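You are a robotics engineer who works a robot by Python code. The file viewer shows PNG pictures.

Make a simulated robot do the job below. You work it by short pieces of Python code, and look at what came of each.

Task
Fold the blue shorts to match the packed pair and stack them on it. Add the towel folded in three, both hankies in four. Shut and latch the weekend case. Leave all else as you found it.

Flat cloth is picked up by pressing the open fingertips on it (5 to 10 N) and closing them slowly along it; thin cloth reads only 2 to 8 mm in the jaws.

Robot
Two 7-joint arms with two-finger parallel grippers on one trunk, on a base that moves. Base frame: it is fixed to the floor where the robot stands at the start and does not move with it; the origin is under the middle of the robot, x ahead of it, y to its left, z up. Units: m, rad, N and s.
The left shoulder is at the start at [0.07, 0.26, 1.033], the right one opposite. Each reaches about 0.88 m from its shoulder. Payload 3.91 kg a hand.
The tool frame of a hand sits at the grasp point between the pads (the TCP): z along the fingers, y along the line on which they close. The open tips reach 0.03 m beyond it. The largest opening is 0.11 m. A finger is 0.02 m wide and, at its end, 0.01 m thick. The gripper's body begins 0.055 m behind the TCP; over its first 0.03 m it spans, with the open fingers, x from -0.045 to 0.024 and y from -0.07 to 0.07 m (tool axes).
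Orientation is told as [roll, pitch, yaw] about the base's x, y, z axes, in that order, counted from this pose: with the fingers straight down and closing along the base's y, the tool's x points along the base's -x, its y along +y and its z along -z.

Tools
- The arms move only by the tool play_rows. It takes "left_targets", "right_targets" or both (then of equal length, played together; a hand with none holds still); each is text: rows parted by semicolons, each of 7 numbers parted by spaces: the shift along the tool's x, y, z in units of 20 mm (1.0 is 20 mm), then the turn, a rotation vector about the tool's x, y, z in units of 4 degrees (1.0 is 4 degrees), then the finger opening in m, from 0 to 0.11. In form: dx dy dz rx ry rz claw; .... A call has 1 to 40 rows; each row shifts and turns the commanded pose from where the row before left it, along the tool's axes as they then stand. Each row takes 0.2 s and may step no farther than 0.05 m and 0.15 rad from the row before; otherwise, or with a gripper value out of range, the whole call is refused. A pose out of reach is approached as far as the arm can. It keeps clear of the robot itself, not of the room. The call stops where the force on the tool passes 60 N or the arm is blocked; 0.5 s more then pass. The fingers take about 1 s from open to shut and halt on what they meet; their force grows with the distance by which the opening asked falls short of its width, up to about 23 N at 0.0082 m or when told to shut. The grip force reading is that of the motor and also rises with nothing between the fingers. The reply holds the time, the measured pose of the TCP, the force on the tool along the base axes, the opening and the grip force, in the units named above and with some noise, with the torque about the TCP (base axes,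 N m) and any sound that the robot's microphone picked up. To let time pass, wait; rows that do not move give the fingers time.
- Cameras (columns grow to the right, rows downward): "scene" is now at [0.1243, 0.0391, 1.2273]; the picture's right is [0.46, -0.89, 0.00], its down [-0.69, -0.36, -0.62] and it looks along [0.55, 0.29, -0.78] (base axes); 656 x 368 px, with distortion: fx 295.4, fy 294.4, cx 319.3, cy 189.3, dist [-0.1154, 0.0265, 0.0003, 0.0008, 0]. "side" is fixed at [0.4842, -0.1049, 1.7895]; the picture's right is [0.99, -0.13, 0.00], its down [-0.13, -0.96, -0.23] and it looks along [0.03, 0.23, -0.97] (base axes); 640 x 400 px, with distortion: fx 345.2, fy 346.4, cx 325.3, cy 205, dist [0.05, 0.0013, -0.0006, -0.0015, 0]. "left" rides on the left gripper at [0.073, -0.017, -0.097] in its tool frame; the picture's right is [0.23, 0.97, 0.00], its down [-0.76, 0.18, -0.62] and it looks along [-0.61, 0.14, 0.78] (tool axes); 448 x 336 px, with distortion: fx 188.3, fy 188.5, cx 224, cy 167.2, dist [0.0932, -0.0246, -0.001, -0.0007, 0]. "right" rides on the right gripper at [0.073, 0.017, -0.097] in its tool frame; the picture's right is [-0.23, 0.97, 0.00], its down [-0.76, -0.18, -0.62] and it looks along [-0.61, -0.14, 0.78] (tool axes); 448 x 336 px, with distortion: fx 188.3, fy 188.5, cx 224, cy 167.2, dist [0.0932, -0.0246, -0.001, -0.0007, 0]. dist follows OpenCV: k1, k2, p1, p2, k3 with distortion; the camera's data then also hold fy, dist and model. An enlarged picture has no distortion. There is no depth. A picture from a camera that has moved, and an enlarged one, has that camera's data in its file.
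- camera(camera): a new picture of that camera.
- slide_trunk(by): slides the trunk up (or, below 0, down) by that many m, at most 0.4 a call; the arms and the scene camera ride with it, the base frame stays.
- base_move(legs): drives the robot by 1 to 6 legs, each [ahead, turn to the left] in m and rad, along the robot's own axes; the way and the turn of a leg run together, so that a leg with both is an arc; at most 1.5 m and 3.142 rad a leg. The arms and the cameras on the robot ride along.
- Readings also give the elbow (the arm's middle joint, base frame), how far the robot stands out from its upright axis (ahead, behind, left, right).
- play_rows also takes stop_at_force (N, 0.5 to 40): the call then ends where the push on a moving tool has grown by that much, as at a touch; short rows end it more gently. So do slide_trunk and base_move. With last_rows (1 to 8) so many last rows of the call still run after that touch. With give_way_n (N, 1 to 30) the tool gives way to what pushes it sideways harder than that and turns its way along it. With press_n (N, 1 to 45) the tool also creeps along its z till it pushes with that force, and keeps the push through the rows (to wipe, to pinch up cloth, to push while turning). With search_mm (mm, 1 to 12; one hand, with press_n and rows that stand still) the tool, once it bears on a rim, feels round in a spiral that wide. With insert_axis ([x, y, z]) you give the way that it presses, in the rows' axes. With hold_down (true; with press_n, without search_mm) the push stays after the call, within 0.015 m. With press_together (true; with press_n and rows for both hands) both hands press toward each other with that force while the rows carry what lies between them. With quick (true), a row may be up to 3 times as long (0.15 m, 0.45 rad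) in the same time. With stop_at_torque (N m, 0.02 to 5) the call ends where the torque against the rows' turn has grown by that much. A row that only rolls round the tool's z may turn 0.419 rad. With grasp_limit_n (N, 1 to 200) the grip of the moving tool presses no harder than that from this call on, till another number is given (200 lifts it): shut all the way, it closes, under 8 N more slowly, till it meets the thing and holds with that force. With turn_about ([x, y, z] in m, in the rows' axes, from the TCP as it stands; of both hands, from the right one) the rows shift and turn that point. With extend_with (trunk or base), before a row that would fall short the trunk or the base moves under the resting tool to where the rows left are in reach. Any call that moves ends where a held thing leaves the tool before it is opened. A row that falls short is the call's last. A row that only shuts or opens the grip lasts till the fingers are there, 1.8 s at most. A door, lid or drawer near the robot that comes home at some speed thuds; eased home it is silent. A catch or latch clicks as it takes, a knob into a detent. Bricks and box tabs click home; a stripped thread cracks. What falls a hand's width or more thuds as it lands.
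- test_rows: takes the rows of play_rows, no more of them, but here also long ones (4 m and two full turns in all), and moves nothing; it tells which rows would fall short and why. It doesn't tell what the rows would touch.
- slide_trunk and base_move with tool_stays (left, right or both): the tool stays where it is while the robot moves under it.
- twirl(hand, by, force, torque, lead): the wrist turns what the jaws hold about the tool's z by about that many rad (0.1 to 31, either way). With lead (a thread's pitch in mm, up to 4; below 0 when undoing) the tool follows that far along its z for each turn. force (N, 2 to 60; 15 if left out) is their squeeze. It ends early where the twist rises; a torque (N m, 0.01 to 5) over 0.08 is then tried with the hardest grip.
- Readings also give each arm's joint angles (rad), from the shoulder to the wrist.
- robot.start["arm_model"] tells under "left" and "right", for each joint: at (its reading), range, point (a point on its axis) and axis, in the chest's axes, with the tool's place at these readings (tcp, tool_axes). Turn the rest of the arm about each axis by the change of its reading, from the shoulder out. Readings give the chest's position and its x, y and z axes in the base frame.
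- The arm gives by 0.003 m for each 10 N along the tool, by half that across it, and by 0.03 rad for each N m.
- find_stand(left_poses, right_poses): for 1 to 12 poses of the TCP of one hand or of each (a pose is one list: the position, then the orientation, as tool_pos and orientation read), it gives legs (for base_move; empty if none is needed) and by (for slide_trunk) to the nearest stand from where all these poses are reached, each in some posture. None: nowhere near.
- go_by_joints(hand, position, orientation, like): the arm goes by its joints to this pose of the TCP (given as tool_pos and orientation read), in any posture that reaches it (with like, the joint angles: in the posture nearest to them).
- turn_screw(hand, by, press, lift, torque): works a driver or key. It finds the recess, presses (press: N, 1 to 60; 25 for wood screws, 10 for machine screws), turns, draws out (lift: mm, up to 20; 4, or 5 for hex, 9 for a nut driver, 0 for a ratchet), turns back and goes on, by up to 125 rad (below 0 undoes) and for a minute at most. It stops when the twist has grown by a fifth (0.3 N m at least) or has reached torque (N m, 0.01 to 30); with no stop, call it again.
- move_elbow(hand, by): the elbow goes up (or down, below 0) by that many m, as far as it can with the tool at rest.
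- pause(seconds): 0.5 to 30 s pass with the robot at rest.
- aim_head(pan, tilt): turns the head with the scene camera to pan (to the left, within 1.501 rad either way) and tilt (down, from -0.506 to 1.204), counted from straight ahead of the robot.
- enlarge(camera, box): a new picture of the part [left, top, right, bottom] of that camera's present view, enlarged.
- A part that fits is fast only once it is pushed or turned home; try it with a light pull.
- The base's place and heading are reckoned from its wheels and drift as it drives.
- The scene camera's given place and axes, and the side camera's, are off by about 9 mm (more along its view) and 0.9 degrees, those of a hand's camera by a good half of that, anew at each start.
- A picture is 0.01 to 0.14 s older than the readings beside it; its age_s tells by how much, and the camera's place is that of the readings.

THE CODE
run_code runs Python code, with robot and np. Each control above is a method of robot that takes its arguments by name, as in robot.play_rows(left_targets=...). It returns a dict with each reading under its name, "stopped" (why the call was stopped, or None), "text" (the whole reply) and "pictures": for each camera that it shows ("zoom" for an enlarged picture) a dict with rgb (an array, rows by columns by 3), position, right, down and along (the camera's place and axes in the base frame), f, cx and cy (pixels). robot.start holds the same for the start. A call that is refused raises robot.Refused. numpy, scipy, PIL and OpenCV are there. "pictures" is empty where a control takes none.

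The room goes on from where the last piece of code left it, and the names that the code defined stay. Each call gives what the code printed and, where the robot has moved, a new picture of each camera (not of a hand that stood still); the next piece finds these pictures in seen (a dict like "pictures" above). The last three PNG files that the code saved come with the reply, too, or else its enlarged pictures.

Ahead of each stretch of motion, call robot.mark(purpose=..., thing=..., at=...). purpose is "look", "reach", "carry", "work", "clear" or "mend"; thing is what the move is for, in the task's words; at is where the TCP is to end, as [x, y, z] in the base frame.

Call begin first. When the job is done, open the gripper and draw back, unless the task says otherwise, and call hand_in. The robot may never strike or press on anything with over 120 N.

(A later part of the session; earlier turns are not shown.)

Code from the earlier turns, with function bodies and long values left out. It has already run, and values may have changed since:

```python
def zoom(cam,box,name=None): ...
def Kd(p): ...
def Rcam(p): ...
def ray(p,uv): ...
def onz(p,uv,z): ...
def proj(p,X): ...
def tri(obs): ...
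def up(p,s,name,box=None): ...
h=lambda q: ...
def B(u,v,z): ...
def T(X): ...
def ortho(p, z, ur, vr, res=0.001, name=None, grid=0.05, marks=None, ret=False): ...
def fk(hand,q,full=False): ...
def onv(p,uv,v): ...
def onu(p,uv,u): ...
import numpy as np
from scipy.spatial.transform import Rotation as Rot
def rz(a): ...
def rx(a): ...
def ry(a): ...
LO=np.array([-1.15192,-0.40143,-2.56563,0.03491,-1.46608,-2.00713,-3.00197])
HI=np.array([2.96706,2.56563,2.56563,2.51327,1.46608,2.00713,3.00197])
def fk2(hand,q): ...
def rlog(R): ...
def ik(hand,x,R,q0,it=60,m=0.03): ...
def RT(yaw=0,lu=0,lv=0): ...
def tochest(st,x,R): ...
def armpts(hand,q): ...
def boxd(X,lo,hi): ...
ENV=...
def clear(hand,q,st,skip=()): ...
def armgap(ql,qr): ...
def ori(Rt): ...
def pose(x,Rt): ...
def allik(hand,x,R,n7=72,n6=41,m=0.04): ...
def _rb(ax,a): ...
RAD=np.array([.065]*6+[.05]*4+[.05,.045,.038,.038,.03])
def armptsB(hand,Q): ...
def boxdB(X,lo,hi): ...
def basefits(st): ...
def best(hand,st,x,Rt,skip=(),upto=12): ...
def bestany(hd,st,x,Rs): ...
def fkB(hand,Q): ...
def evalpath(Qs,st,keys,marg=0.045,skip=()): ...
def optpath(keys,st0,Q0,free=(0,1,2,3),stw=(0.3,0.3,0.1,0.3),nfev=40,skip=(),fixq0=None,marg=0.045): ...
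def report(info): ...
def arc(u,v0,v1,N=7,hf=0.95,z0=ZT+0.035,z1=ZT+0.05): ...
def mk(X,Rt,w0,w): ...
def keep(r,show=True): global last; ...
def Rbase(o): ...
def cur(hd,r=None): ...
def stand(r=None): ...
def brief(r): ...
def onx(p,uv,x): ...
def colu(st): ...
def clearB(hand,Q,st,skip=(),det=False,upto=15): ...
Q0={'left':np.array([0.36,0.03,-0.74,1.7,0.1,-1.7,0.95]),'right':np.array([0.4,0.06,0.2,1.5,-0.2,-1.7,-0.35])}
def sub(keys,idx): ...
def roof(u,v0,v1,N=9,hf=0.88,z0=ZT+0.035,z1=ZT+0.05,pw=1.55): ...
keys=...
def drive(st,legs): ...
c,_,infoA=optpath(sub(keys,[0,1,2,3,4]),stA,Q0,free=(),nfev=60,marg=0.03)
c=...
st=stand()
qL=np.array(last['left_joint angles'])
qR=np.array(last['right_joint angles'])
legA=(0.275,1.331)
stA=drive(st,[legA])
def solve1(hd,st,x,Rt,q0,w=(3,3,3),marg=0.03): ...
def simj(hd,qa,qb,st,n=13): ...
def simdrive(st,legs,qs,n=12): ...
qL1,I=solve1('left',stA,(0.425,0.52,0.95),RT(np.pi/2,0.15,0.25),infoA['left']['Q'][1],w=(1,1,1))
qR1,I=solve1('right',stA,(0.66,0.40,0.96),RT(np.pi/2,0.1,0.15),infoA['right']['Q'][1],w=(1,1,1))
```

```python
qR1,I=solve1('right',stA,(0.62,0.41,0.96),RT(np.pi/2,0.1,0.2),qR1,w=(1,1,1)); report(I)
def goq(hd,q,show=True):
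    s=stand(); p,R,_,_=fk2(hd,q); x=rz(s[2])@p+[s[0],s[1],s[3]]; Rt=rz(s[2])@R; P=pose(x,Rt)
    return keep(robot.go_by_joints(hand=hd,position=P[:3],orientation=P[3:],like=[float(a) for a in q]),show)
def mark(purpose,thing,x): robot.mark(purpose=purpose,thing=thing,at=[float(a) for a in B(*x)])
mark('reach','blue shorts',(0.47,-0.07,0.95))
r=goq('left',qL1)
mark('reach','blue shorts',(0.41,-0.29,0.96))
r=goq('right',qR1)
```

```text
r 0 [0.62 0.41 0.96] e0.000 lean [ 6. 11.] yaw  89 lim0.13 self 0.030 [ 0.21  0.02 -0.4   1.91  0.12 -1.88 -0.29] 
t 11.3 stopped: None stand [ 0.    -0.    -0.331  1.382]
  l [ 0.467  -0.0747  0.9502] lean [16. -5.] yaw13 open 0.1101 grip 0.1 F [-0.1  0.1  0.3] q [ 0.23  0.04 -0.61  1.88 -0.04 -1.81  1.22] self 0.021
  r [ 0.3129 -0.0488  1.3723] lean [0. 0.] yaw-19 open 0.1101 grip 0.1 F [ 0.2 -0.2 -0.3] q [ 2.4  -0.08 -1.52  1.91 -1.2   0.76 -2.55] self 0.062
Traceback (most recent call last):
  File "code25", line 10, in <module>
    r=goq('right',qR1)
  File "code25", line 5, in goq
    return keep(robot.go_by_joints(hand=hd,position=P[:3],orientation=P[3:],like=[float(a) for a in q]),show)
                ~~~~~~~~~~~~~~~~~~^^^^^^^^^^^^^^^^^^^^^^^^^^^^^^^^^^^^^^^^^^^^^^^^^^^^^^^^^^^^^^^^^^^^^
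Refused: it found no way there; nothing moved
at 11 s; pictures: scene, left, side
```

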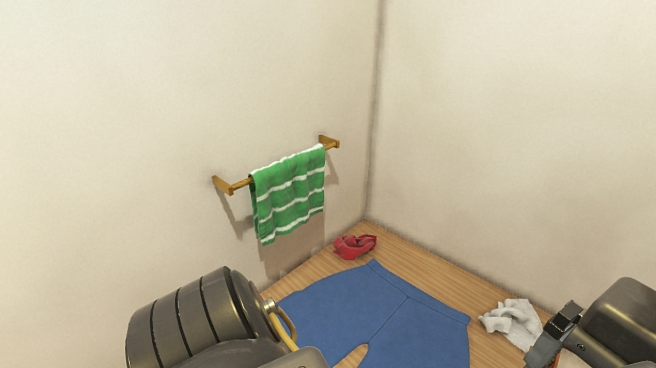

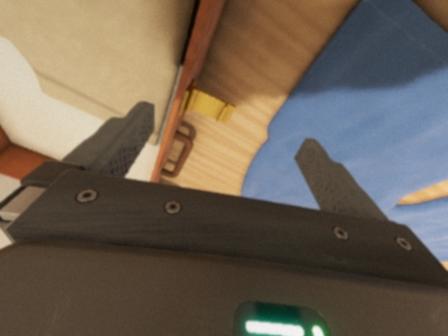

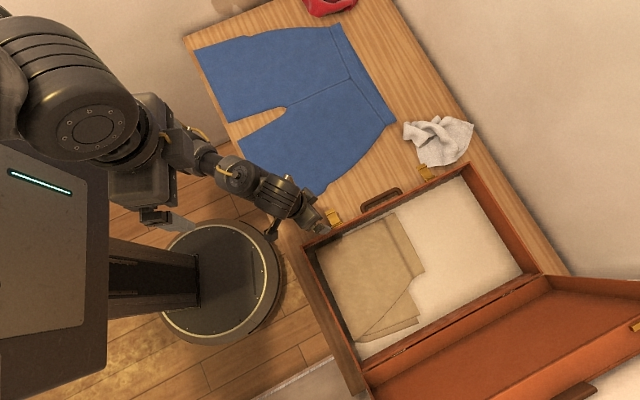

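```python
TW1=zoom('scene',[195,115,365,255],'a.png'); sc3=seen['scene']; lf3=seen['left']
qR=np.array(last['right_joint angles']); qL=np.array(last['left_joint angles'])
x0=rz(stA[2])@fk2('right',qR)[0]+[stA[0],stA[1],stA[3]]; Rs=rz(stA[2])@fk2('right',qR)[1]
from scipy.spatial.transform import Slerp
def slerp(Ra,Rb,f): return Slerp([0,1],Rot.from_matrix([Ra,Rb]))(f).as_matrix()
N=11; f=np.linspace(0,1,N); x1=np.array([0.80,0.46,0.90])
X=x0+(x1-x0)*f[:,None]; Rr=slerp(Rs,RT(np.pi/2),f)
W=np.full((N,3),0.6); W[0]=W[-1]=5; wp=np.full((N,1),0.04); wp[0]=wp[-1]=1
qRg=np.array([0.59,0.01,0.,1.09,0.04,-1.68,-0.62])
c,_,I=optpath({'right':(X,Rr,W,wp)},stA,{'right':np.linspace(qR,qRg,N)},free=(),nfev=100,fixq0={'right':qR},marg=0.03); print(c); report(I)
print(I['right']['L'][:,5].round(2))
```

```text
0.6241727012413176
r 0 [0.363 0.376 1.373] e0.000 lean [-0. -0.] yaw  57 lim0.27 self 0.072 [ 2.4  -0.08 -1.52  1.91 -1.2   0.76 -2.55] 
r 1 [0.407 0.385 1.325] e0.001 lean [ 0. -0.] yaw  61 lim0.23 self 0.096 [ 2.26 -0.02 -1.57  1.99 -1.23  0.62 -2.65] 
r 2 [0.45  0.393 1.278] e0.000 lean [0. 0.] yaw  64 lim0.19 self 0.109 [ 2.13  0.05 -1.63  2.05 -1.27  0.48 -2.77] 
r 3 [0.493 0.399 1.23 ] e0.002 lean [0. 2.] yaw  66 lim0.12 self 0.123 [ 2.01  0.13 -1.68  2.09 -1.31  0.32 -2.88] 
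r 4 [0.531 0.401 1.181] e0.011 lean [3. 7.] yaw  64 lim0.12 self 0.138 [ 1.89  0.2  -1.73  2.15 -1.35  0.08 -2.88] 
r 5 [0.554 0.405 1.124] e0.033 lean [ 2. 21.] yaw  55 lim0.12 towel 0.151 [ 1.7   0.31 -1.76  2.28 -1.35 -0.37 -2.7 ] 
r 6 [0.64  0.449 1.058] e0.041 lean [ 8. 26.] yaw  95 lim0.12 self 0.031 [ 0.32  0.01 -0.38  2.05  0.26 -1.89 -0.54] 
r 7 [0.675 0.446 1.017] e0.028 lean [ 6. 18.] yaw  82 lim0.12 self 0.030 [ 0.33 -0.01 -0.27  1.89  0.25 -1.89 -0.38] 
r 8 [0.717 0.451 0.98 ] e0.017 lean [4. 9.] yaw  83 lim0.12 self 0.037 [ 0.41 -0.01 -0.18  1.66  0.18 -1.89 -0.45] 
r 9 [0.757 0.453 0.945] e0.002 lean [1. 1.] yaw  87 lim0.14 self 0.051 [ 0.51 -0.01 -0.09  1.38  0.12 -1.87 -0.54] 
r 10 [0.8  0.46 0.9 ] e0.000 lean [0. 0.] yaw  90 lim0.32 self 0.065 [ 0.59  0.01 -0.    1.09  0.06 -1.68 -0.63] 
[[0.58 0.25 1.66]
 [0.62 0.27 1.62]
 [0.66 0.28 1.58]
 [0.7  0.28 1.54]
 [0.73 0.28 1.5 ]
 [0.77 0.27 1.42]
 [0.57 0.13 1.03]
 [0.57 0.14 1.03]
 [0.59 0.16 1.05]
 [0.61 0.18 1.07]
 [0.63 0.2  1.09]]
at 11 s; pictures: a.png
```

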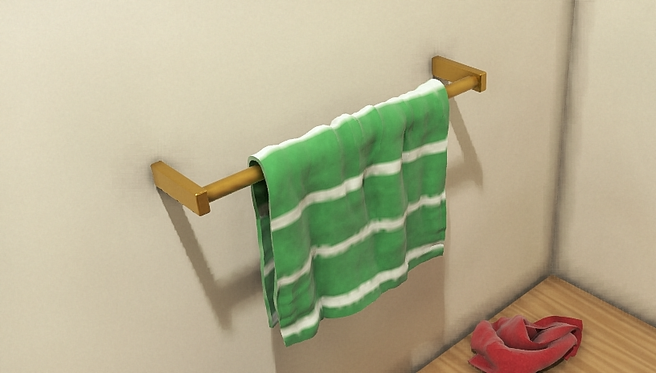

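```python
for x,Rt in [((0.80,0.46,0.90),RT(np.pi/2)),((0.62,0.41,0.96),RT(np.pi/2)),((0.62,0.41,0.96),RT(1.0)),((0.70,0.36,0.93),RT(1.2))]:
    Q=allik('right',*tochest(stA,x,Rt),n7=120,n6=61,m=0.0); L=armptsB('right',Q); E=L[:,5]@rz(stA[2]).T+[stA[0],stA[1],stA[3]]
    print(x)
    for i in np.argsort(E[:,2])[::-1][::max(1,len(Q)//14)]: print('  ',Q[i].round(2),E[i].round(2))
```

```text
(0.8, 0.46, 0.9)
   [ 1.49  0.21 -2.54  1.01 -0.63  0.38  2.04] [0.75 0.28 1.32]
   [ 1.39 -0.25  2.2   0.92  0.91  0.23 -2.95] [0.64 0.35 1.3 ]
   [ 1.3   0.3  -1.9   0.83 -1.09  0.07  1.59] [0.76 0.25 1.27]
   [ 1.22 -0.29  1.63  0.75  1.21 -0.12 -2.6 ] [0.62 0.34 1.25]
   [ 1.11  0.3  -1.23  0.67 -1.32 -0.41  1.24] [0.75 0.24 1.23]
   [ 1.03 -0.26  0.9   0.62  1.36 -0.7  -2.25] [0.61 0.32 1.21]
   [ 0.92  0.23 -0.46  0.62 -1.36 -1.06  0.88] [0.73 0.22 1.18]
   [ 0.85 -0.17  0.21  0.67  1.31 -1.29 -1.89] [0.61 0.29 1.16]
   [ 0.77  0.13  0.01  0.76 -1.2  -1.48  0.53] [0.69 0.21 1.14]
   [ 0.73 -0.08 -0.08  0.84  1.08 -1.57 -1.54] [0.62 0.25 1.12]
   [ 0.68  0.06  0.14  0.93 -0.9  -1.63  0.18] [0.66 0.21 1.11]
   [ 0.65 -0.02 -0.12  0.99  0.73 -1.66 -1.19] [0.62 0.22 1.1 ]
   [ 0.62  0.02  0.12  1.04 -0.5  -1.67 -0.18] [0.64 0.2  1.09]
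   [ 0.6   0.   -0.06  1.07  0.31 -1.68 -0.83] [0.63 0.21 1.09]
   [ 0.59  0.01  0.03  1.09 -0.07 -1.68 -0.53] [0.63 0.2  1.09]
(0.62, 0.41, 0.96)
   [ 1.74  0.07 -2.56  1.76 -0.58  0.01  2.6 ] [0.71 0.31 1.42]
   [ 1.69  0.14 -2.45  1.75 -0.7  -0.01  2.55] [0.73 0.3  1.4 ]
   [ 1.64  0.19 -2.33  1.74 -0.82 -0.04  2.5 ] [0.74 0.29 1.39]
   [ 1.57  0.25 -2.2   1.72 -0.95 -0.09  2.45] [0.76 0.28 1.37]
   [ 1.5   0.29 -2.06  1.7  -1.07 -0.13  2.4 ] [0.77 0.27 1.34]
   [ 1.41  0.33 -1.9   1.68 -1.21 -0.19  2.35] [0.77 0.26 1.31]
   [ 1.3   0.35 -1.72  1.66 -1.35 -0.27  2.3 ] [0.77 0.24 1.28]
(0.62, 0.41, 0.96)
   [ 1.55  0.26 -2.16  1.72 -0.99 -0.1   3.  ] [0.76 0.28 1.36]
   [ 1.47  0.3  -2.01  1.7  -1.11 -0.15  2.95] [0.77 0.26 1.33]
   [ 1.38  0.34 -1.85  1.68 -1.25 -0.22  2.9 ] [0.77 0.25 1.3 ]
   [ 1.27  0.36 -1.65  1.65 -1.4  -0.3   2.85] [0.77 0.24 1.27]
(0.7, 0.36, 0.93)
   [ 1.64  0.34 -2.51  1.74 -0.65 -0.07  2.7 ] [0.79 0.25 1.38]
   [ 1.59  0.4  -2.39  1.73 -0.77 -0.1   2.65] [0.8  0.23 1.37]
   [ 1.53  0.46 -2.25  1.72 -0.88 -0.13  2.6 ] [0.81 0.22 1.35]
   [ 1.45  0.5  -2.1   1.7  -1.   -0.18  2.55] [0.82 0.2  1.33]
   [ 1.36  0.54 -1.94  1.69 -1.12 -0.23  2.5 ] [0.82 0.19 1.3 ]
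   [ 1.26  0.56 -1.75  1.67 -1.24 -0.29  2.45] [0.82 0.17 1.27]
   [ 1.14  0.57 -1.54  1.64 -1.38 -0.37  2.4 ] [0.81 0.16 1.24]
   [ 0.24 -0.12  0.14  1.76 -0.37 -2.01  0.03] [0.53 0.13 1.02]
   [ 0.24  0.07 -0.21  1.76  0.29 -2.   -0.28] [0.58 0.09 1.02]
   [ 0.23 -0.09  0.08  1.76 -0.26 -2.   -0.03] [0.53 0.12 1.02]
   [ 0.24  0.04 -0.15  1.76  0.18 -2.   -0.23] [0.57 0.1  1.02]
   [ 0.23 -0.06  0.02  1.77 -0.15 -2.   -0.08] [0.54 0.11 1.02]
   [ 0.23  0.01 -0.09  1.77  0.07 -2.   -0.18] [0.56 0.1  1.02]
   [ 0.23 -0.02 -0.03  1.77 -0.04 -2.   -0.13] [0.55 0.11 1.02]
at 11 s; pictures: none, as the robot has not moved
```

```python
st=stand()
def segdev(p):
    a,b=p[0],p[-1]; d=b-a; t=np.clip((p-a)@d/(d@d+1e-9),0,1); return np.linalg.norm(p-a-t[:,None]*d,axis=1).max()
def cost_mid(qm,hd,qa,qb,st,other,verbose=False):
    Q=np.vstack([np.linspace(qa,qm,12),np.linspace(qm,qb,12)]); p,R,L=fkB(hd,Q); d=clearB(hd,Q,st,det=True); s=d.pop('self'); env=np.min(list(d.values()))
    Lo=armptsB('left' if hd=='right' else 'right',other[None])[0]
    g=(np.linalg.norm(L[:,3:,None]-Lo[None,None,3:],axis=-1)-RAD[3:,None]-RAD[None,3:]).min()
    ln=np.linalg.norm(np.diff(p,axis=0),axis=1).sum(); dv=max(segdev(p[:12]),segdev(p[12:])); rot=np.linalg.norm(Rot.from_matrix(np.transpose(R[:-1],(0,2,1))@R[1:]).as_rotvec(),axis=1).sum()
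    jl=np.linalg.norm(qm-qa)+np.linalg.norm(qb-qm)
    if verbose: print('len',ln,'dev',dv,'env',env,'self',s.min(),'gap',g,'rot',rot,'jl',jl)
    return ln+0.03*rot+0.1*jl+10*(max(0.08-env,0)+max(0.018-s.min(),0)+max(0.06-g,0)+max(dv-0.13,0))+10*np.maximum(0,0.1-np.minimum(qm-LO,HI-qm)).sum()
from scipy.optimize import minimize
bestr=None
rng=np.random.default_rng(0)
for k in range(4):
    s=minimize(cost_mid,(qR+qR1)/2+rng.normal(0,0.3,7)*(k>0),args=('right',qR,qR1,st,qL),method='Nelder-Mead',options=dict(maxfev=900,initial_simplex=None))
    if bestr is None or s.fun<bestr.fun: bestr=s
qm=bestr.x; print(qm); cost_mid(qm,'right',qR,qR1,st,qL,True); simj('right',qR,qm,st,6); simj('right',qm,qR1,st,6)
```

```text
[ 1.1148  0.011  -0.9039  2.0349 -1.0839 -1.1082 -1.3197]
len 0.8227488639082754 dev 0.09748443538031791 env 0.08017232577399255 self 0.020295993049851913 gap 0.060000210438676274 rot 5.8819032246018566 jl 4.705844770175164
r [ 0.31 -0.05  1.37] [-0. -0. -1.] self 0.062
r [0.35 0.   1.34] [ 0.02  0.32 -0.95] self 0.085
r [0.39 0.04 1.34] [ 0.05  0.62 -0.78] self 0.1
r [0.43 0.05 1.35] [ 0.18  0.81 -0.55] self 0.113
r [0.48 0.03 1.35] [ 0.4   0.85 -0.35] lid 0.098
r [ 0.53 -0.04  1.31] [ 0.67  0.7  -0.27] lid 0.083
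r [ 0.53 -0.04  1.31] [ 0.67  0.7  -0.27] lid 0.083
r [ 0.55 -0.08  1.29] [ 0.78  0.57 -0.27] self 0.086
r [ 0.57 -0.15  1.24] [ 0.83  0.38 -0.4 ] self 0.066
r [ 0.55 -0.21  1.15] [ 0.76  0.2  -0.61] self 0.045
r [ 0.49 -0.26  1.05] [ 0.55  0.06 -0.83] self 0.026
r [ 0.41 -0.29  0.96] [ 0.22  0.02 -0.98] self 0.02
at 11 s; pictures: none, as the robot has not moved
```

```python
mark('reach','blue shorts',(0.41,-0.29,0.96))
r=goq('right',qm)
if np.abs(np.array(r['right_joint angles'])-qm).max()<0.25: r=goq('right',qR1)
```

```text
t 14.1 stopped: None stand [ 0.     0.    -0.331  1.382]
  l [ 0.4674 -0.0742  0.9498] lean [16. -5.] yaw13 open 0.1101 grip 0.0 F [-0.2 -0.   0.1] q [ 0.23  0.04 -0.6   1.88 -0.04 -1.8   1.22] self 0.021
  r [ 0.5257 -0.037   1.3133] lean [73. 59.] yaw-153 open 0.1101 grip 0.1 F [0.6 0.4 0.1] q [ 1.44  0.14 -1.31  2.05 -0.8  -1.03 -1.08] lid 0.085
at 14 s; pictures: scene, right, side
```

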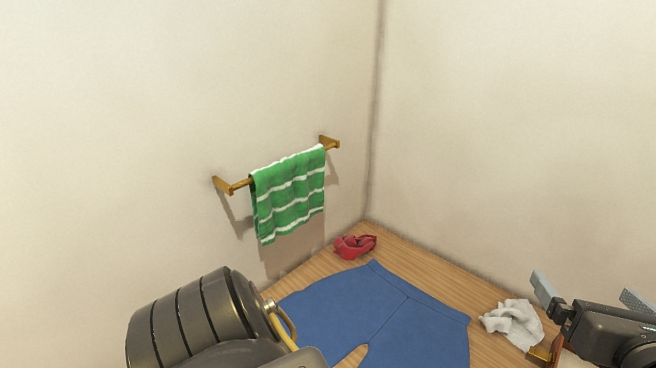

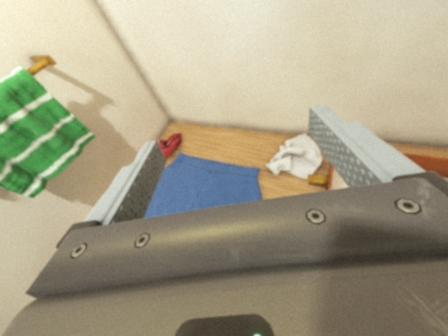

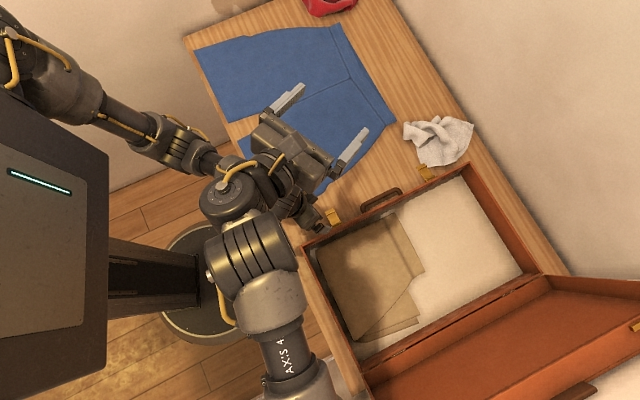

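```python
rt4=seen['right']; sc4=seen['scene']; sd4=seen['side']; R4=last
qR=np.array(last['right_joint angles']); simj('right',qR,qR1,st,8)
Q=np.linspace(qR,qR1,12); print(segdev(fkB('right',Q)[0]))
if clearB('right',Q,st,skip=('table',)).min()>0.015: r=goq('right',qR1)
```

```text
r [ 0.53 -0.04  1.31] [ 0.67  0.7  -0.26] lid 0.085
r [ 0.54 -0.05  1.32] [ 0.73  0.65 -0.2 ] lid 0.06
r [ 0.56 -0.08  1.31] [ 0.81  0.54 -0.22] lid 0.072
r [ 0.57 -0.13  1.27] [ 0.86  0.4  -0.32] self 0.091
r [ 0.56 -0.18  1.21] [ 0.84  0.26 -0.48] self 0.071
r [ 0.54 -0.23  1.13] [ 0.72  0.13 -0.68] self 0.048
r [ 0.49 -0.27  1.04] [ 0.51  0.05 -0.86] self 0.029
r [ 0.41 -0.29  0.96] [ 0.22  0.02 -0.98] self 0.02
0.09997866727323415
Traceback (most recent call last):
  File "code30", line 5, in <module>
    if clearB('right',Q,st,skip=('table',)).min()>0.015: r=goq('right',qR1)
                                                           ~~~^^^^^^^^^^^^^
  File "code25", line 5, in goq
    return keep(robot.go_by_joints(hand=hd,position=P[:3],orientation=P[3:],like=[float(a) for a in q]),show)
                ~~~~~~~~~~~~~~~~~~^^^^^^^^^^^^^^^^^^^^^^^^^^^^^^^^^^^^^^^^^^^^^^^^^^^^^^^^^^^^^^^^^^^^^
Refused: it found no way there; nothing moved
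at 14 s; pictures: scene, side
```

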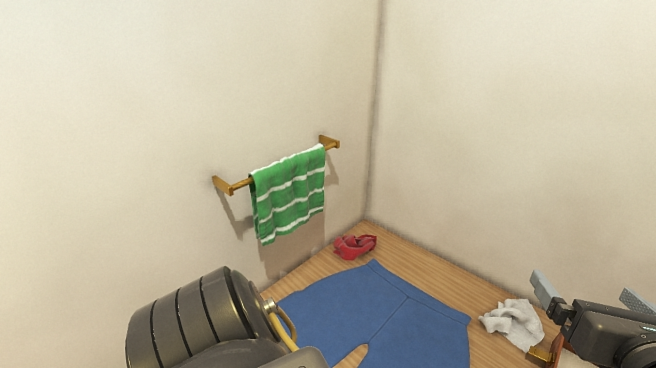

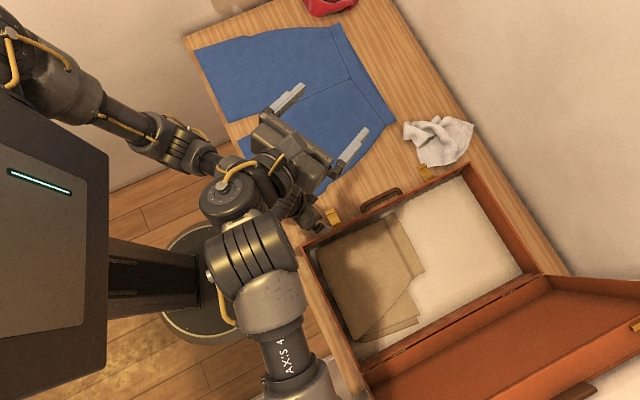

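```python
def rows_from(x0,Rc,poses,fmt=True):
    "poses: list of (x,R,open) in table frame -> rows (no subdivision)"
    out=[];x=np.array(x0,float);R=Rc
    for xn,Rn,op in poses:
        d=R.T@(np.array(xn)-x)/0.02; w=np.degrees(Rot.from_matrix(R.T@Rn).as_rotvec())/4
        out.append(' '.join('%.4f'%a for a in np.r_[d,w,op])); x=np.array(xn,float);R=Rn
    return '; '.join(out)
def jpath(hd,qa,qb,st,n,op):
    p,R,_=fkB(hd,np.linspace(qa,qb,n+1)[1:]); Z=rz(st[2]); return [(Z@a+[st[0],st[1],st[3]],Z@b,op) for a,b in zip(p,R)]
P=jpath('right',qR,qR1,st,20,0.04)
print(robot.test_rows(right_targets=rows_from(*cur('right'),P))['text'])
x1,R1,_=P[-1]
for dx in [(0,0,0),(0.04,0,0),(0.08,0,0),(0,-0.04,0),(0,0,-0.04)]:
    print(dx,robot.find_stand(right_poses=[pose(x1+dx,R1)])['text'].replace('\n',' '))
```

```text
every row is in reach
(0, 0, 0) legs: [] by: 0.0
(0.04, 0, 0) legs: [] by: 0.0
(0.08, 0, 0) legs: [] by: 0.0
(0, -0.04, 0) legs: [] by: 0.0
(0, 0, -0.04) legs: [] by: 0.0
at 14 s; pictures: scene, side
```

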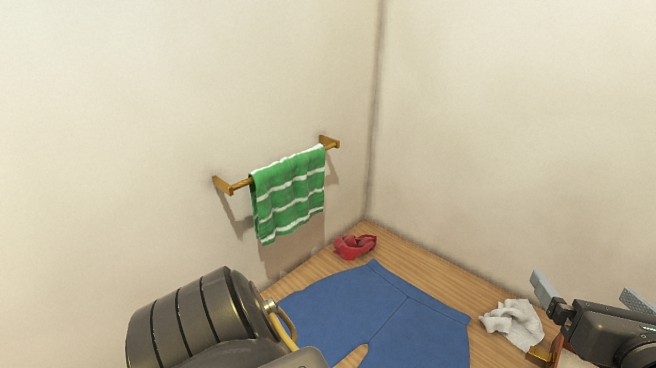

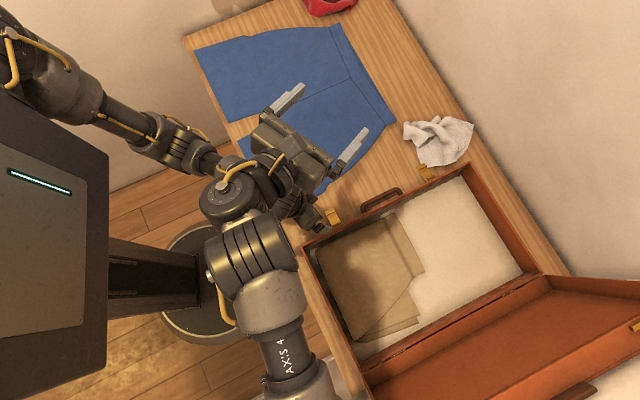

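```python
def track(hd,q,st,poses,verbose=True,every=2):
    Q=[];E=[]
    for x,Rt,*_ in poses:
        q,e=ik(hd,*tochest(st,x,Rt),q,m=0.05); Q.append(q);E.append(e)
    Q=np.array(Q); d=clearB(hd,Q,st,det=True,skip=('table',)); L=armptsB(hd,Q)@rz(st[2]).T+[st[0],st[1],st[3]]
    if verbose:
        for i in list(range(0,len(Q)-1,every))+[len(Q)-1]:
            ks=sorted(d,key=lambda k:d[k][i])[:2]; print(hd[0],i,np.round(poses[i][0],3),'e%.3f'%E[i],Q[i].round(2),'elb',L[i,5].round(2),*['%s %.3f'%(k,d[k][i]) for k in ks])
    return Q
_=track('right',qR,st,P)
```

```text
r 0 [ 0.531 -0.038  1.316] e0.000 [ 1.39  0.13 -1.29  2.04 -0.74 -1.07 -1.02] elb [ 0.33 -0.41  1.32] lid 0.075 wallR 0.095
r 2 [ 0.542 -0.049  1.318] e0.000 [ 1.31  0.13 -1.23  2.03 -0.65 -1.15 -0.9 ] elb [ 0.32 -0.41  1.29] lid 0.062 wallR 0.097
r 4 [ 0.554 -0.07   1.311] e0.000 [ 1.21  0.13 -1.15  2.01 -0.6  -1.23 -0.75] elb [ 0.31 -0.4   1.26] lid 0.058 wallR 0.100
r 6 [ 0.564 -0.1    1.292] e0.000 [ 1.07  0.11 -1.03  2.   -0.6  -1.32 -0.61] elb [ 0.3  -0.39  1.21] lid 0.073 self 0.109
r 8 [ 0.569 -0.135  1.261] e0.000 [ 0.91  0.08 -0.88  1.98 -0.59 -1.41 -0.53] elb [ 0.27 -0.38  1.17] self 0.092 lid 0.103
r 10 [ 0.567 -0.172  1.219] e0.000 [ 0.76  0.05 -0.74  1.97 -0.53 -1.5  -0.47] elb [ 0.24 -0.36  1.12] self 0.072 lid 0.138
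r 12 [ 0.553 -0.208  1.167] e0.000 [ 0.62  0.02 -0.62  1.95 -0.45 -1.59 -0.42] elb [ 0.21 -0.34  1.09] self 0.052 wallR 0.167
r 14 [ 0.528 -0.24   1.108] e0.000 [ 0.49 -0.   -0.52  1.94 -0.36 -1.67 -0.36] elb [ 0.18 -0.32  1.06] self 0.033 lid 0.169
r 16 [ 0.489 -0.266  1.047] e0.000 [ 0.36 -0.02 -0.42  1.93 -0.26 -1.76 -0.29] elb [ 0.14 -0.3   1.04] self 0.017 lid 0.163
r 18 [ 0.437 -0.284  0.988] e0.000 [ 0.24 -0.04 -0.32  1.92 -0.17 -1.84 -0.22] elb [ 0.1  -0.28  1.02] self 0.008 lid 0.133
r 19 [ 0.407 -0.291  0.96 ] e0.000 [ 0.18 -0.05 -0.27  1.91 -0.12 -1.88 -0.19] elb [ 0.08 -0.27  1.02] self 0.007 lid 0.121
at 14 s; pictures: none, as the robot has not moved
```

```python
CMD={'left':0.11,'right':0.11}
def dense(x0,Rc,op0,way,n):
    "resample way (list of (x,R,open)), each leg with its own count n[i]"
    out=[];x=np.array(x0,float);R=Rc;op=op0
    for (xn,Rn,on),k in zip(way,n):
        xn=np.array(xn,float); f=np.arange(1,k+1)/k; Rs=slerp(R,Rn,f)
        out+=[(x+(xn-x)*a,b,op+(on-op)*a) for a,b in zip(f,Rs)]; x,R,op=xn,Rn,on
    return out
def counts(x0,Rc,way,step,astep):
    n=[];x=np.array(x0,float);R=Rc
    for xn,Rn,_ in way:
        n.append(max(1,int(np.ceil(np.linalg.norm(np.array(xn)-x)/step-1e-6)),int(np.ceil(np.linalg.norm(Rot.from_matrix(R.T@Rn).as_rotvec())/astep-1e-6)))); x=np.array(xn,float);R=Rn
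    return n
def build(left=None,right=None,step=0.04,astep=0.14):
    W={k:v for k,v in (('left',left),('right',right)) if v is not None}
    n=np.max([counts(*cur(k),v,step,astep) for k,v in W.items()],axis=0)
    return {k:dense(*cur(k),CMD[k],v,n) for k,v in W.items()}
def test(D): return robot.test_rows(**{k+'_targets':rows_from(*cur(k),v) for k,v in D.items()})['text']
def play(D,show=True,**kw):
    r=robot.play_rows(**{k+'_targets':rows_from(*cur(k),v) for k,v in D.items()},**kw)
    for k,v in D.items(): CMD[k]=v[-1][2]
    return keep(r,show)
P=[(x,R,0.11-(0.11-0.04)*min(1,(i+1)/12)) for i,(x,R,_) in enumerate(jpath('right',qR,qR1,st,20,0.04))]
D=build(right=P[:12],step=0.048,astep=0.148); print(len(D['right']))
r=play(D)
print(T(r['right_elbow']))
if T(r['right_elbow'])[2]<1.2 and T(r['right_elbow'])[1]>-0.43:
    r=play(build(right=P[12:],step=0.048,astep=0.148)); print(T(r['right_elbow']))
```

```text
24
t 19.4 stopped: None stand [ 0.     0.    -0.331  1.382]
  l [ 0.4675 -0.0745  0.9498] lean [16. -5.] yaw13 open 0.1101 grip 0.0 F [-0.3  0.1  0. ] q [ 0.23  0.04 -0.6   1.88 -0.04 -1.8   1.22] self 0.021
  r [ 0.5618 -0.1907  1.194 ] lean [58. -6.] yaw73 open 0.04 grip 0.1 F [ 0.5 -0.2  0. ] q [ 0.69  0.03 -0.67  1.96 -0.51 -1.54 -0.44] self 0.061
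   > right joints allow a turn about the tool's z of: [4.712, -3.142]
[ 0.2286 -0.3471  1.105 ]
t 21.9 stopped: None stand [ 0.     0.    -0.331  1.382]
  l [ 0.4675 -0.0745  0.9498] lean [16. -5.] yaw13 open 0.1101 grip 0.0 F [-0.4  0.1  0.1] q [ 0.23  0.04 -0.6   1.88 -0.04 -1.8   1.22] self 0.021
  r [ 0.4888 -0.2664  1.0479] lean [31. -8.] yaw32 open 0.04 grip 0.1 F [0.5 0.2 0.2] q [ 0.36 -0.03 -0.41  1.93 -0.27 -1.76 -0.29] self 0.016
   > right hand out of reach, approached as far as the arm can: row 11 (row 11: the arm would meet the robot's body; short by 0.02 m and 0.087 rad)
   > right joints allow a turn about the tool's z of: [3.84, -1.571]
[ 0.1411 -0.3002  1.039 ]
at 22 s; pictures: scene, right, side
```

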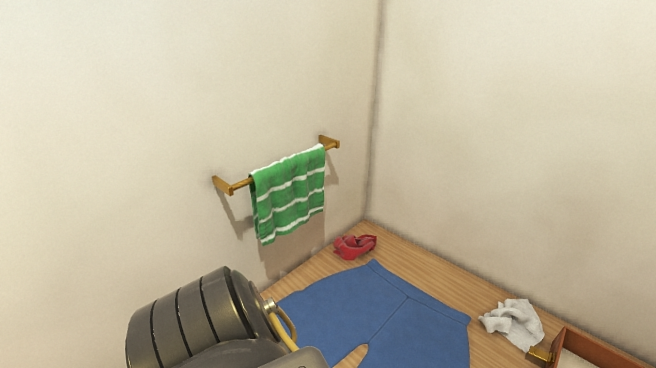

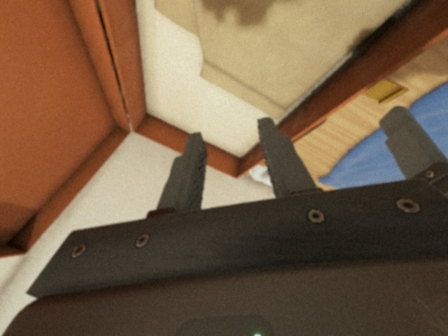

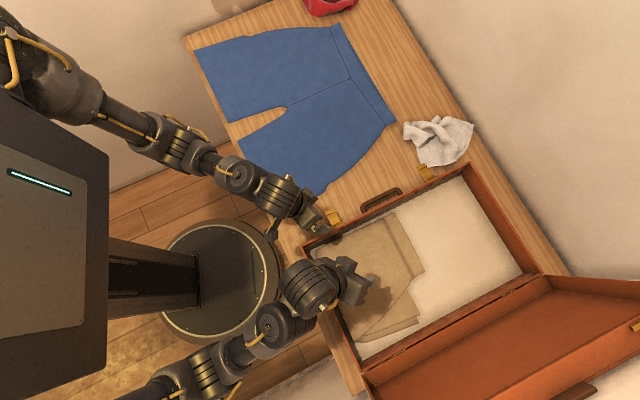

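```python
qR=np.array(last['right_joint angles']); qL=np.array(last['left_joint angles']); rt5=seen['right']
simdrive(stand(),[legA],{'left':qL,'right':qR},7)
```

```text
[ 0.    0.   -0.33  1.38] col-0.015 l [ 0.47 -0.07  0.95] case 0.138 r [ 0.49 -0.27  1.05] lid 0.162
[ 0.04 -0.01 -0.11  1.38] col0.003 l [0.52 0.02 0.95] case 0.171 r [ 0.58 -0.16  1.05] case 0.172
[ 0.09 -0.01  0.11  1.38] col0.049 l [0.54 0.12 0.95] case 0.226 r [ 0.65 -0.04  1.05] case 0.122
[0.14 0.   0.33 1.38] col0.121 l [0.55 0.23 0.95] towel 0.298 r [0.68 0.09 1.05] case 0.112
[0.18 0.02 0.56 1.38] col0.190 l [0.53 0.33 0.95] towel 0.209 r [0.69 0.23 1.05] case 0.127
[0.21 0.05 0.78 1.38] col0.254 l [0.49 0.43 0.95] towel 0.123 r [0.67 0.37 1.05] case 0.185
[0.24 0.08 1.   1.38] col0.308 l [0.42 0.52 0.95] towel 0.049 r [0.62 0.5  1.05] towel 0.079
at 22 s; pictures: none, as the robot has not moved
```

```python
mark('reach','blue shorts',(0.42,0.52,0.95))
r=keep(robot.base_move(legs=[list(legA)]))
r=keep(robot.aim_head(pan=-0.35,tilt=1.1))
print(colu(stand()))
```

```text
t 25.6 stopped: None stand [0.242 0.081 0.992 1.382]
  l [0.4299 0.5162 0.9496] lean [ 9. 14.] yaw89 open 0.1101 grip 0.1 F [ 0.1 -0.1  0.2] q [ 0.23  0.04 -0.6   1.87 -0.04 -1.81  1.22] self 0.021
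  r [0.6204 0.4891 1.0478] lean [16. 28.] yaw108 open 0.04 grip 0.0 F [0.5 0.2 0.2] q [ 0.36 -0.02 -0.41  1.93 -0.27 -1.76 -0.29] self 0.016
t 27.5 stopped: None stand [0.242 0.082 0.992 1.382]
  l [0.4297 0.5167 0.9495] lean [ 9. 14.] yaw89 open 0.1101 grip 0.1 F [0.  0.  0.1] q [ 0.24  0.04 -0.6   1.87 -0.04 -1.81  1.22] self 0.021
  r [0.6204 0.4896 1.0475] lean [16. 28.] yaw108 open 0.04 grip 0.0 F [ 0.4 -0.   0.1] q [ 0.36 -0.02 -0.41  1.93 -0.27 -1.76 -0.29] self 0.016
0.30858488478448987
at 28 s; pictures: scene, right, left, side
```

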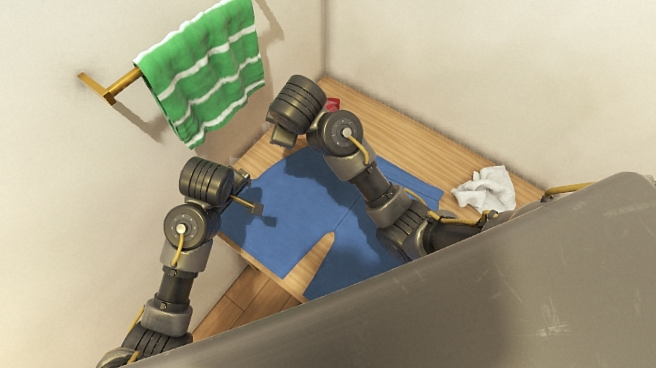

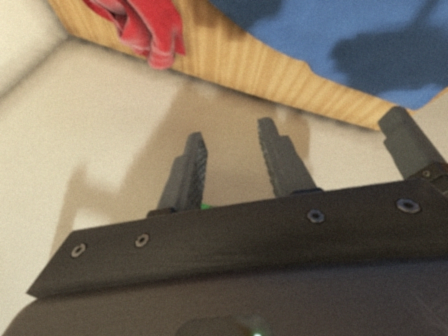

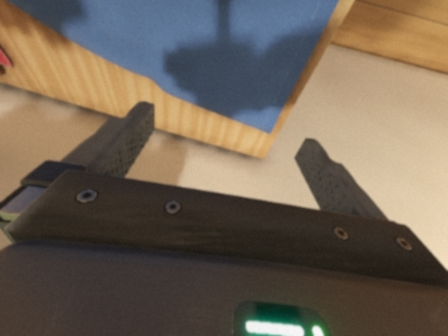

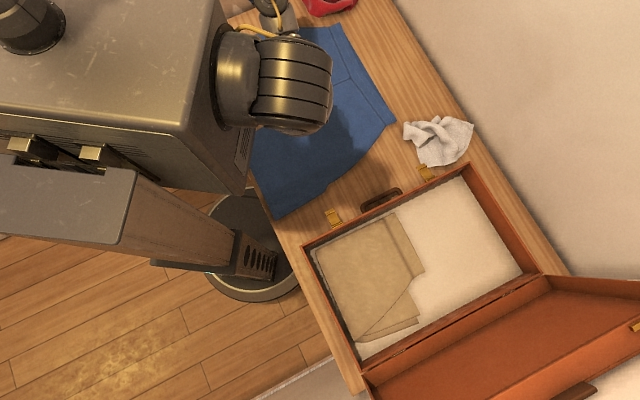

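```python
sc6,lf6,rt6=seen['scene'],seen['left'],seen['right']
ortho(lf6,0.775,(0.3,0.75),(0.35,0.75),0.0006,'a.png')
ortho(rt6,0.775,(0.45,1.05),(0.35,0.75),0.0006,'b.png')
ortho(sc6,0.775,(0.25,1.1),(-0.2,0.8),0.001,'c.png')
```

```text
at 28 s; pictures: a.png, b.png, c.png
```

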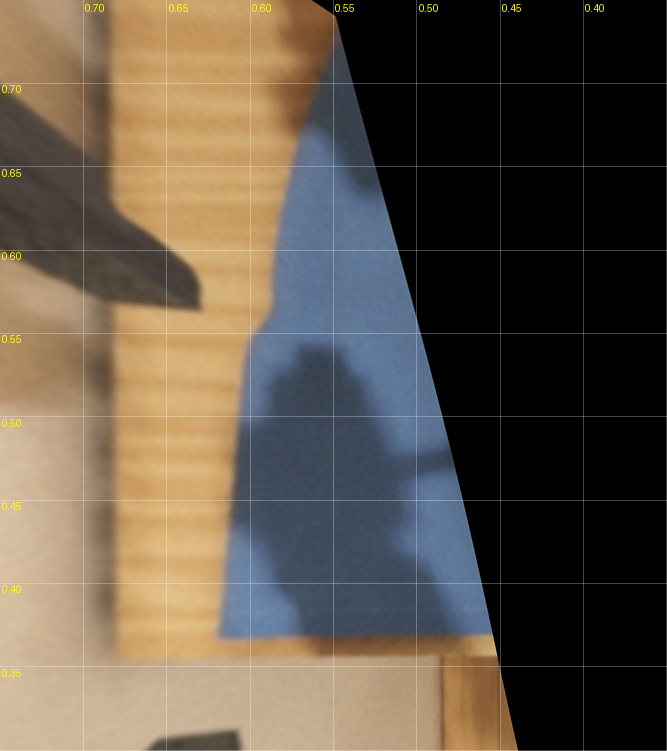

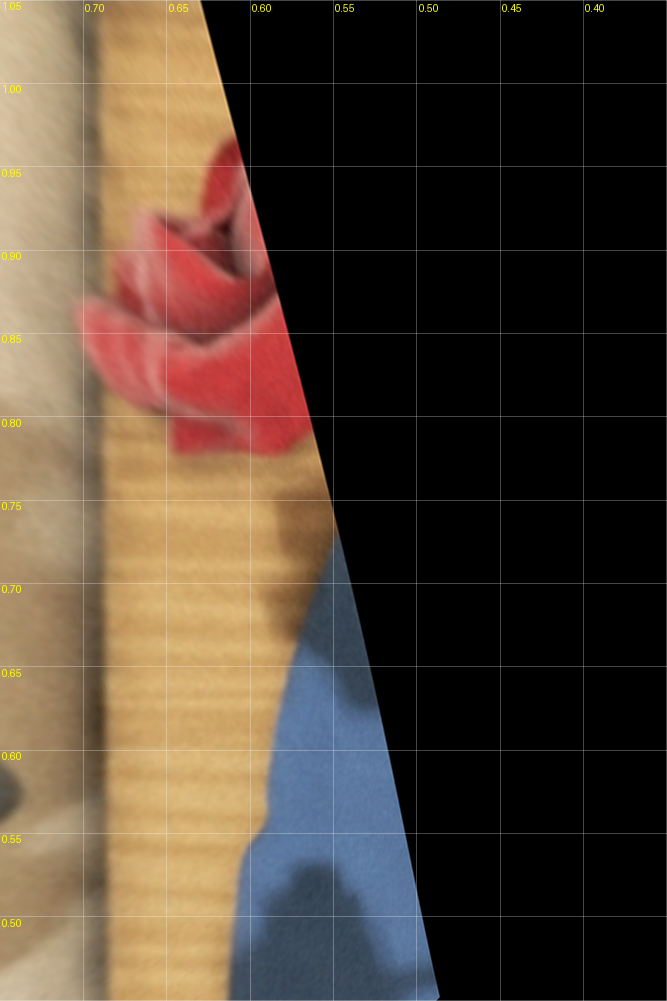

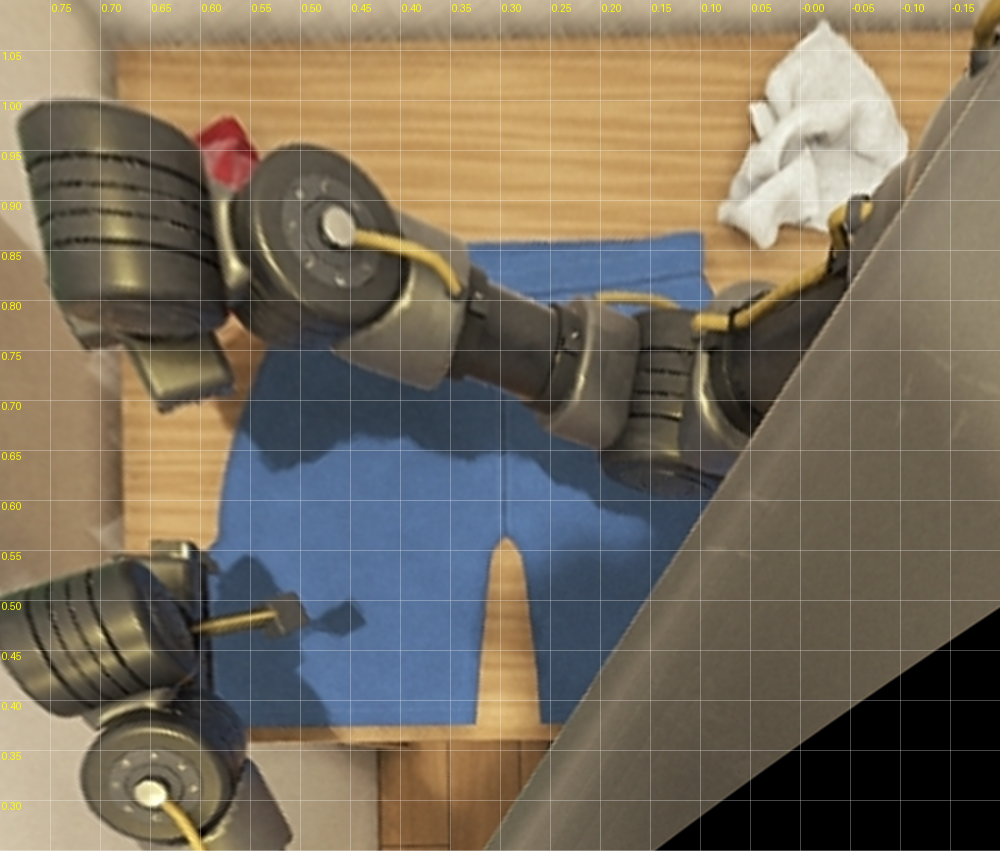

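```python
stA=stand(); legB=(-0.12,-0.4); stB=drive(stA,[legB])
def restand(x,R,sfrom,sto):
    a,b=tochest(sfrom,x,R); Z=rz(sto[2]); return Z@a+[sto[0],sto[1],sto[3]],Z@b
XL=roof(0.42,0.598,0.006,hf=0.83); XR=roof(0.805,0.485,0.117)
d2r=np.pi/180
leanL=[(0,13),(3,10),(15,9),(26,7),(32,4),(28,0),(20,-2),(20,-4),(24,-14)]
leanR=[(0,2),(0,2),(2,3),(7,8),(11,9),(4,3),(0,0),(0,-2),(0,-8)]
RL=[RT(np.pi/2,a*d2r,b*d2r) for a,b in leanL]; RR=[RT(np.pi/2,a*d2r,b*d2r) for a,b in leanR]
def seq(X,Rs,pre):
    S=[(np.array(pre),Rs[0],0.05),(X[0],Rs[0],0.05)]+[(X[i],Rs[i],0.0) for i in range(1,5)]
    S+=[restand(X[4],Rs[4],drive(stA,[(legB[0]*f,legB[1]*f)]),stA)+(0.0,) for f in (0.33,0.66,1)]
    S+=[restand(X[i],Rs[i],stB,stA)+(0.0,) for i in range(5,9)]
    return S
SL=seq(XL,RL,(0.42,0.585,0.85)); SR=seq(XR,RR,(0.805,0.485,0.86))
D=build(left=SL,right=SR,step=0.05,astep=0.15); print(len(D['left']))
sk=ENV.copy()
QL=track('left',qL,stA,D['left']); QR=track('right',qR,stA,D['right'])
print([round(armgap(a,b),3) for a,b in zip(QL,QR)])
print(test(D))
```

```text
37
l 0 [0.428 0.528 0.933] e0.000 [ 0.24  0.04 -0.59  1.81 -0.04 -1.78  1.2 ] elb [0.13 0.38 1.02] self 0.022 towel 0.039
l 2 [0.425 0.551 0.9  ] e0.000 [ 0.26  0.05 -0.57  1.67 -0.05 -1.7   1.18] elb [0.13 0.39 1.02] towel 0.022 self 0.023
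l 4 [0.422 0.574 0.867] e0.000 [ 0.3   0.05 -0.55  1.52 -0.05 -1.62  1.17] elb [0.14 0.4  1.03] towel 0.017 self 0.025
l 6 [0.42  0.591 0.828] e0.000 [ 0.33  0.04 -0.55  1.34 -0.05 -1.5   1.16] elb [0.14 0.41 1.03] towel 0.005 self 0.026
l 8 [0.42  0.573 0.835] e0.000 [ 0.29  0.04 -0.54  1.42 -0.06 -1.54  1.16] elb [0.14 0.39 1.03] towel 0.020 self 0.023
l 10 [0.42  0.524 0.895] e0.000 [ 0.22  0.01 -0.54  1.7  -0.06 -1.76  1.17] elb [0.13 0.37 1.02] self 0.016 towel 0.044
l 12 [0.42  0.475 0.945] e0.000 [ 0.12 -0.01 -0.56  1.96 -0.05 -1.82  1.18] elb [0.12 0.33 1.01] self 0.012 towel 0.086
l 14 [0.42  0.413 0.999] e0.000 [ 0.03 -0.03 -0.63  2.2  -0.05 -1.86  1.25] elb [0.11 0.3  1.01] self 0.007 towel 0.147
l 16 [0.42  0.339 1.043] e0.000 [-0.04 -0.04 -0.78  2.38 -0.12 -1.87  1.44] elb [0.1  0.27 1.  ] self 0.004 towel 0.219
l 18 [0.416 0.321 1.058] e0.000 [-0.05 -0.04 -0.82  2.44 -0.17 -1.87  1.57] elb [0.1  0.26 1.  ] self 0.005 towel 0.236
l 20 [0.409 0.358 1.058] e0.000 [-0.03 -0.02 -0.74  2.44 -0.11 -1.87  1.53] elb [0.09 0.28 1.  ] self 0.009 towel 0.202
l 22 [0.397 0.394 1.058] e0.000 [-0.02  0.   -0.66  2.45 -0.05 -1.87  1.49] elb [0.09 0.29 1.  ] self 0.015 towel 0.171
l 24 [0.382 0.429 1.058] e0.000 [-0.    0.02 -0.58  2.45  0.01 -1.87  1.46] elb [0.08 0.3  1.  ] self 0.020 towel 0.144
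l 26 [0.364 0.465 1.058] e0.000 [ 0.01  0.05 -0.49  2.45  0.08 -1.87  1.42] elb [0.08 0.31 1.  ] self 0.026 rail 0.121
l 28 [0.393 0.396 1.031] e0.000 [-0.03  0.02 -0.65  2.39 -0.11 -1.87  1.72] elb [0.08 0.29 1.  ] self 0.018 towel 0.162
l 30 [0.422 0.328 0.978] e0.000 [-0.02 -0.01 -0.82  2.19 -0.25 -1.85  2.02] elb [0.09 0.28 1.  ] self 0.010 towel 0.214
l 32 [0.441 0.283 0.93 ] e0.000 [ 0.03  0.04 -1.    2.04 -0.33 -1.69  2.31] elb [0.09 0.3  1.  ] self 0.018 towel 0.256
l 34 [0.46  0.237 0.878] e0.000 [ 0.15  0.07 -1.24  1.85 -0.33 -1.45  2.58] elb [0.1  0.34 1.01] self 0.023 wallL 0.286
l 36 [0.48  0.192 0.82 ] e0.000 [ 0.27  0.06 -1.53  1.63 -0.15 -1.14  2.72] elb [0.13 0.36 1.02] self 0.017 case 0.248
r 0 [0.651 0.489 1.016] e0.000 [ 0.36 -0.04 -0.31  1.82 -0.25 -1.73 -0.34] elb [0.57 0.15 1.04] self 0.015 towel 0.080
r 2 [0.713 0.487 0.954] e0.000 [ 0.42 -0.05 -0.15  1.53 -0.21 -1.67 -0.41] elb [0.58 0.16 1.05] self 0.022 towel 0.073
r 4 [0.774 0.486 0.891] e0.000 [ 0.56 -0.02 -0.03  1.11 -0.17 -1.56 -0.43] elb [0.62 0.19 1.08] self 0.046 towel 0.078
r 6 [0.805 0.485 0.832] e0.000 [ 0.73  0.01 -0.01  0.62 -0.13 -1.32 -0.45] elb [0.65 0.23 1.12] self 0.072 towel 0.075
r 8 [0.805 0.47  0.825] e0.000 [ 0.68  0.03 -0.    0.69 -0.19 -1.34 -0.41] elb [0.65 0.21 1.11] self 0.069 towel 0.089
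r 10 [0.805 0.439 0.865] e0.000 [ 0.55  0.03  0.09  1.06 -0.27 -1.58 -0.4 ] elb [0.63 0.18 1.08] self 0.054 towel 0.119
r 12 [0.805 0.408 0.899] e0.000 [ 0.46  0.01  0.16  1.31 -0.31 -1.73 -0.42] elb [0.61 0.16 1.06] self 0.042 towel 0.145
r 14 [0.805 0.37  0.935] e0.000 [ 0.37 -0.02  0.25  1.59 -0.34 -1.83 -0.48] elb [0.59 0.13 1.04] self 0.030 wallB 0.183
r 16 [0.805 0.324 0.964] e0.000 [ 0.27 -0.05  0.34  1.83 -0.37 -1.88 -0.57] elb [0.56 0.11 1.03] self 0.020 wallB 0.190
r 18 [0.8   0.337 0.974] e0.000 [ 0.28 -0.04  0.3   1.85 -0.39 -1.88 -0.56] elb [0.57 0.11 1.03] self 0.019 wallB 0.198
r 20 [0.791 0.408 0.974] e0.000 [ 0.39 -0.03  0.16  1.66 -0.4  -1.82 -0.48] elb [0.59 0.15 1.04] self 0.027 towel 0.157
r 22 [0.772 0.477 0.974] e0.000 [ 0.51 -0.04  0.03  1.46 -0.4  -1.74 -0.42] elb [0.6  0.18 1.07] self 0.038 towel 0.083
r 24 [0.748 0.545 0.974] e0.000 [ 0.65 -0.06 -0.1   1.21 -0.39 -1.62 -0.39] elb [0.61 0.22 1.1 ] towel 0.009 self 0.051
r 26 [0.719 0.614 0.974] e0.000 [ 0.83 -0.12 -0.21  0.87 -0.34 -1.45 -0.4 ] elb [0.62 0.28 1.15] towel -0.055 rail 0.022
r 28 [0.737 0.571 0.957] e0.000 [ 0.82 -0.1  -0.1   0.84 -0.4  -1.58 -0.44] elb [0.63 0.27 1.15] towel -0.030 rail 0.039
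r 30 [0.755 0.529 0.923] e0.000 [ 0.77 -0.06 -0.03  0.84 -0.43 -1.61 -0.48] elb [0.63 0.25 1.13] towel 0.013 self 0.068
r 32 [0.767 0.501 0.892] e0.000 [ 0.71 -0.02 -0.04  0.85 -0.44 -1.58 -0.49] elb [0.64 0.23 1.12] towel 0.041 self 0.066
r 34 [0.779 0.472 0.858] e0.000 [ 0.68  0.03 -0.09  0.81 -0.43 -1.52 -0.5 ] elb [0.65 0.21 1.11] towel 0.061 self 0.068
r 36 [0.791 0.444 0.82 ] e0.000 [ 0.68  0.07 -0.17  0.69 -0.39 -1.43 -0.51] elb [0.66 0.21 1.11] self 0.073 towel 0.078
[0.085, 0.112, 0.141, 0.173, 0.206, 0.241, 0.242, 0.244, 0.243, 0.243, 0.236, 0.218, 0.201, 0.187, 0.174, 0.156, 0.139, 0.123, 0.133, 0.141, 0.149, 0.156, 0.163, 0.169, 0.175, 0.178, 0.178, 0.159, 0.142, 0.124, 0.111, 0.11, 0.11, 0.113, 0.127, 0.145, 0.167]
every row is in reach
at 28 s; pictures: scene, side
```

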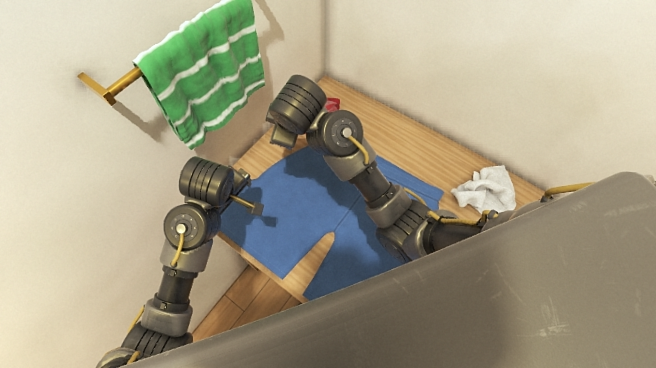

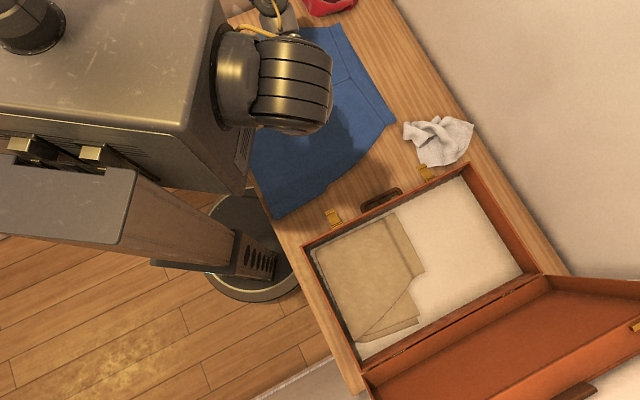

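```python
for n in (4,7,14):
    Pp=jpath('right',qR,qR1,stA,n,0.04)
    print(n,robot.test_rows(right_targets=rows_from(*cur('right'),Pp))['text'])
    Q=track('right',qR,stA,Pp,verbose=False); print(clearB('right',Q,stA,det=True)['self'].round(3))
for step in (0.04,0.02):
    D1=build(left=SL[:6],right=SR[:6],step=step,astep=step*3); print(len(D1['left']))
    if len(D1['left'])<=40: print(test(D1))
```

```text
4 right hand would fall short: row 1, 2, 3, 4 (row 1: the arm would meet the robot's body; short by 0.03 m and 0.122 rad; another posture of the arm reaches the last pose; with extend_with the robot looks for a place from which the rows are in reach)
[0.013 0.01  0.007 0.006]
7 right hand would fall short: row 2, 3, 4, 5, 6, 7 (row 2: the arm would meet the robot's body; short by 0.017 m and 0.07 rad; another posture of the arm reaches the last pose; with extend_with the robot looks for a place from which the rows are in reach)
[0.014 0.012 0.01  0.009 0.008 0.007 0.006]
14 right hand would fall short: row 3, 4, 5, 6, 7, 8, 9, 10, 11, 12, 13, 14 (row 3: the arm would meet the robot's body; short by 0.009 m and 0.035 rad; another posture of the arm reaches the last pose; with extend_with the robot looks for a place from which the rows are in reach)
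[0.015 0.014 0.013 0.012 0.011 0.01  0.01  0.009 0.008 0.008 0.007 0.007 0.007 0.006]
21
every row is in reach
39
every row is in reach
at 28 s; pictures: scene, side
```

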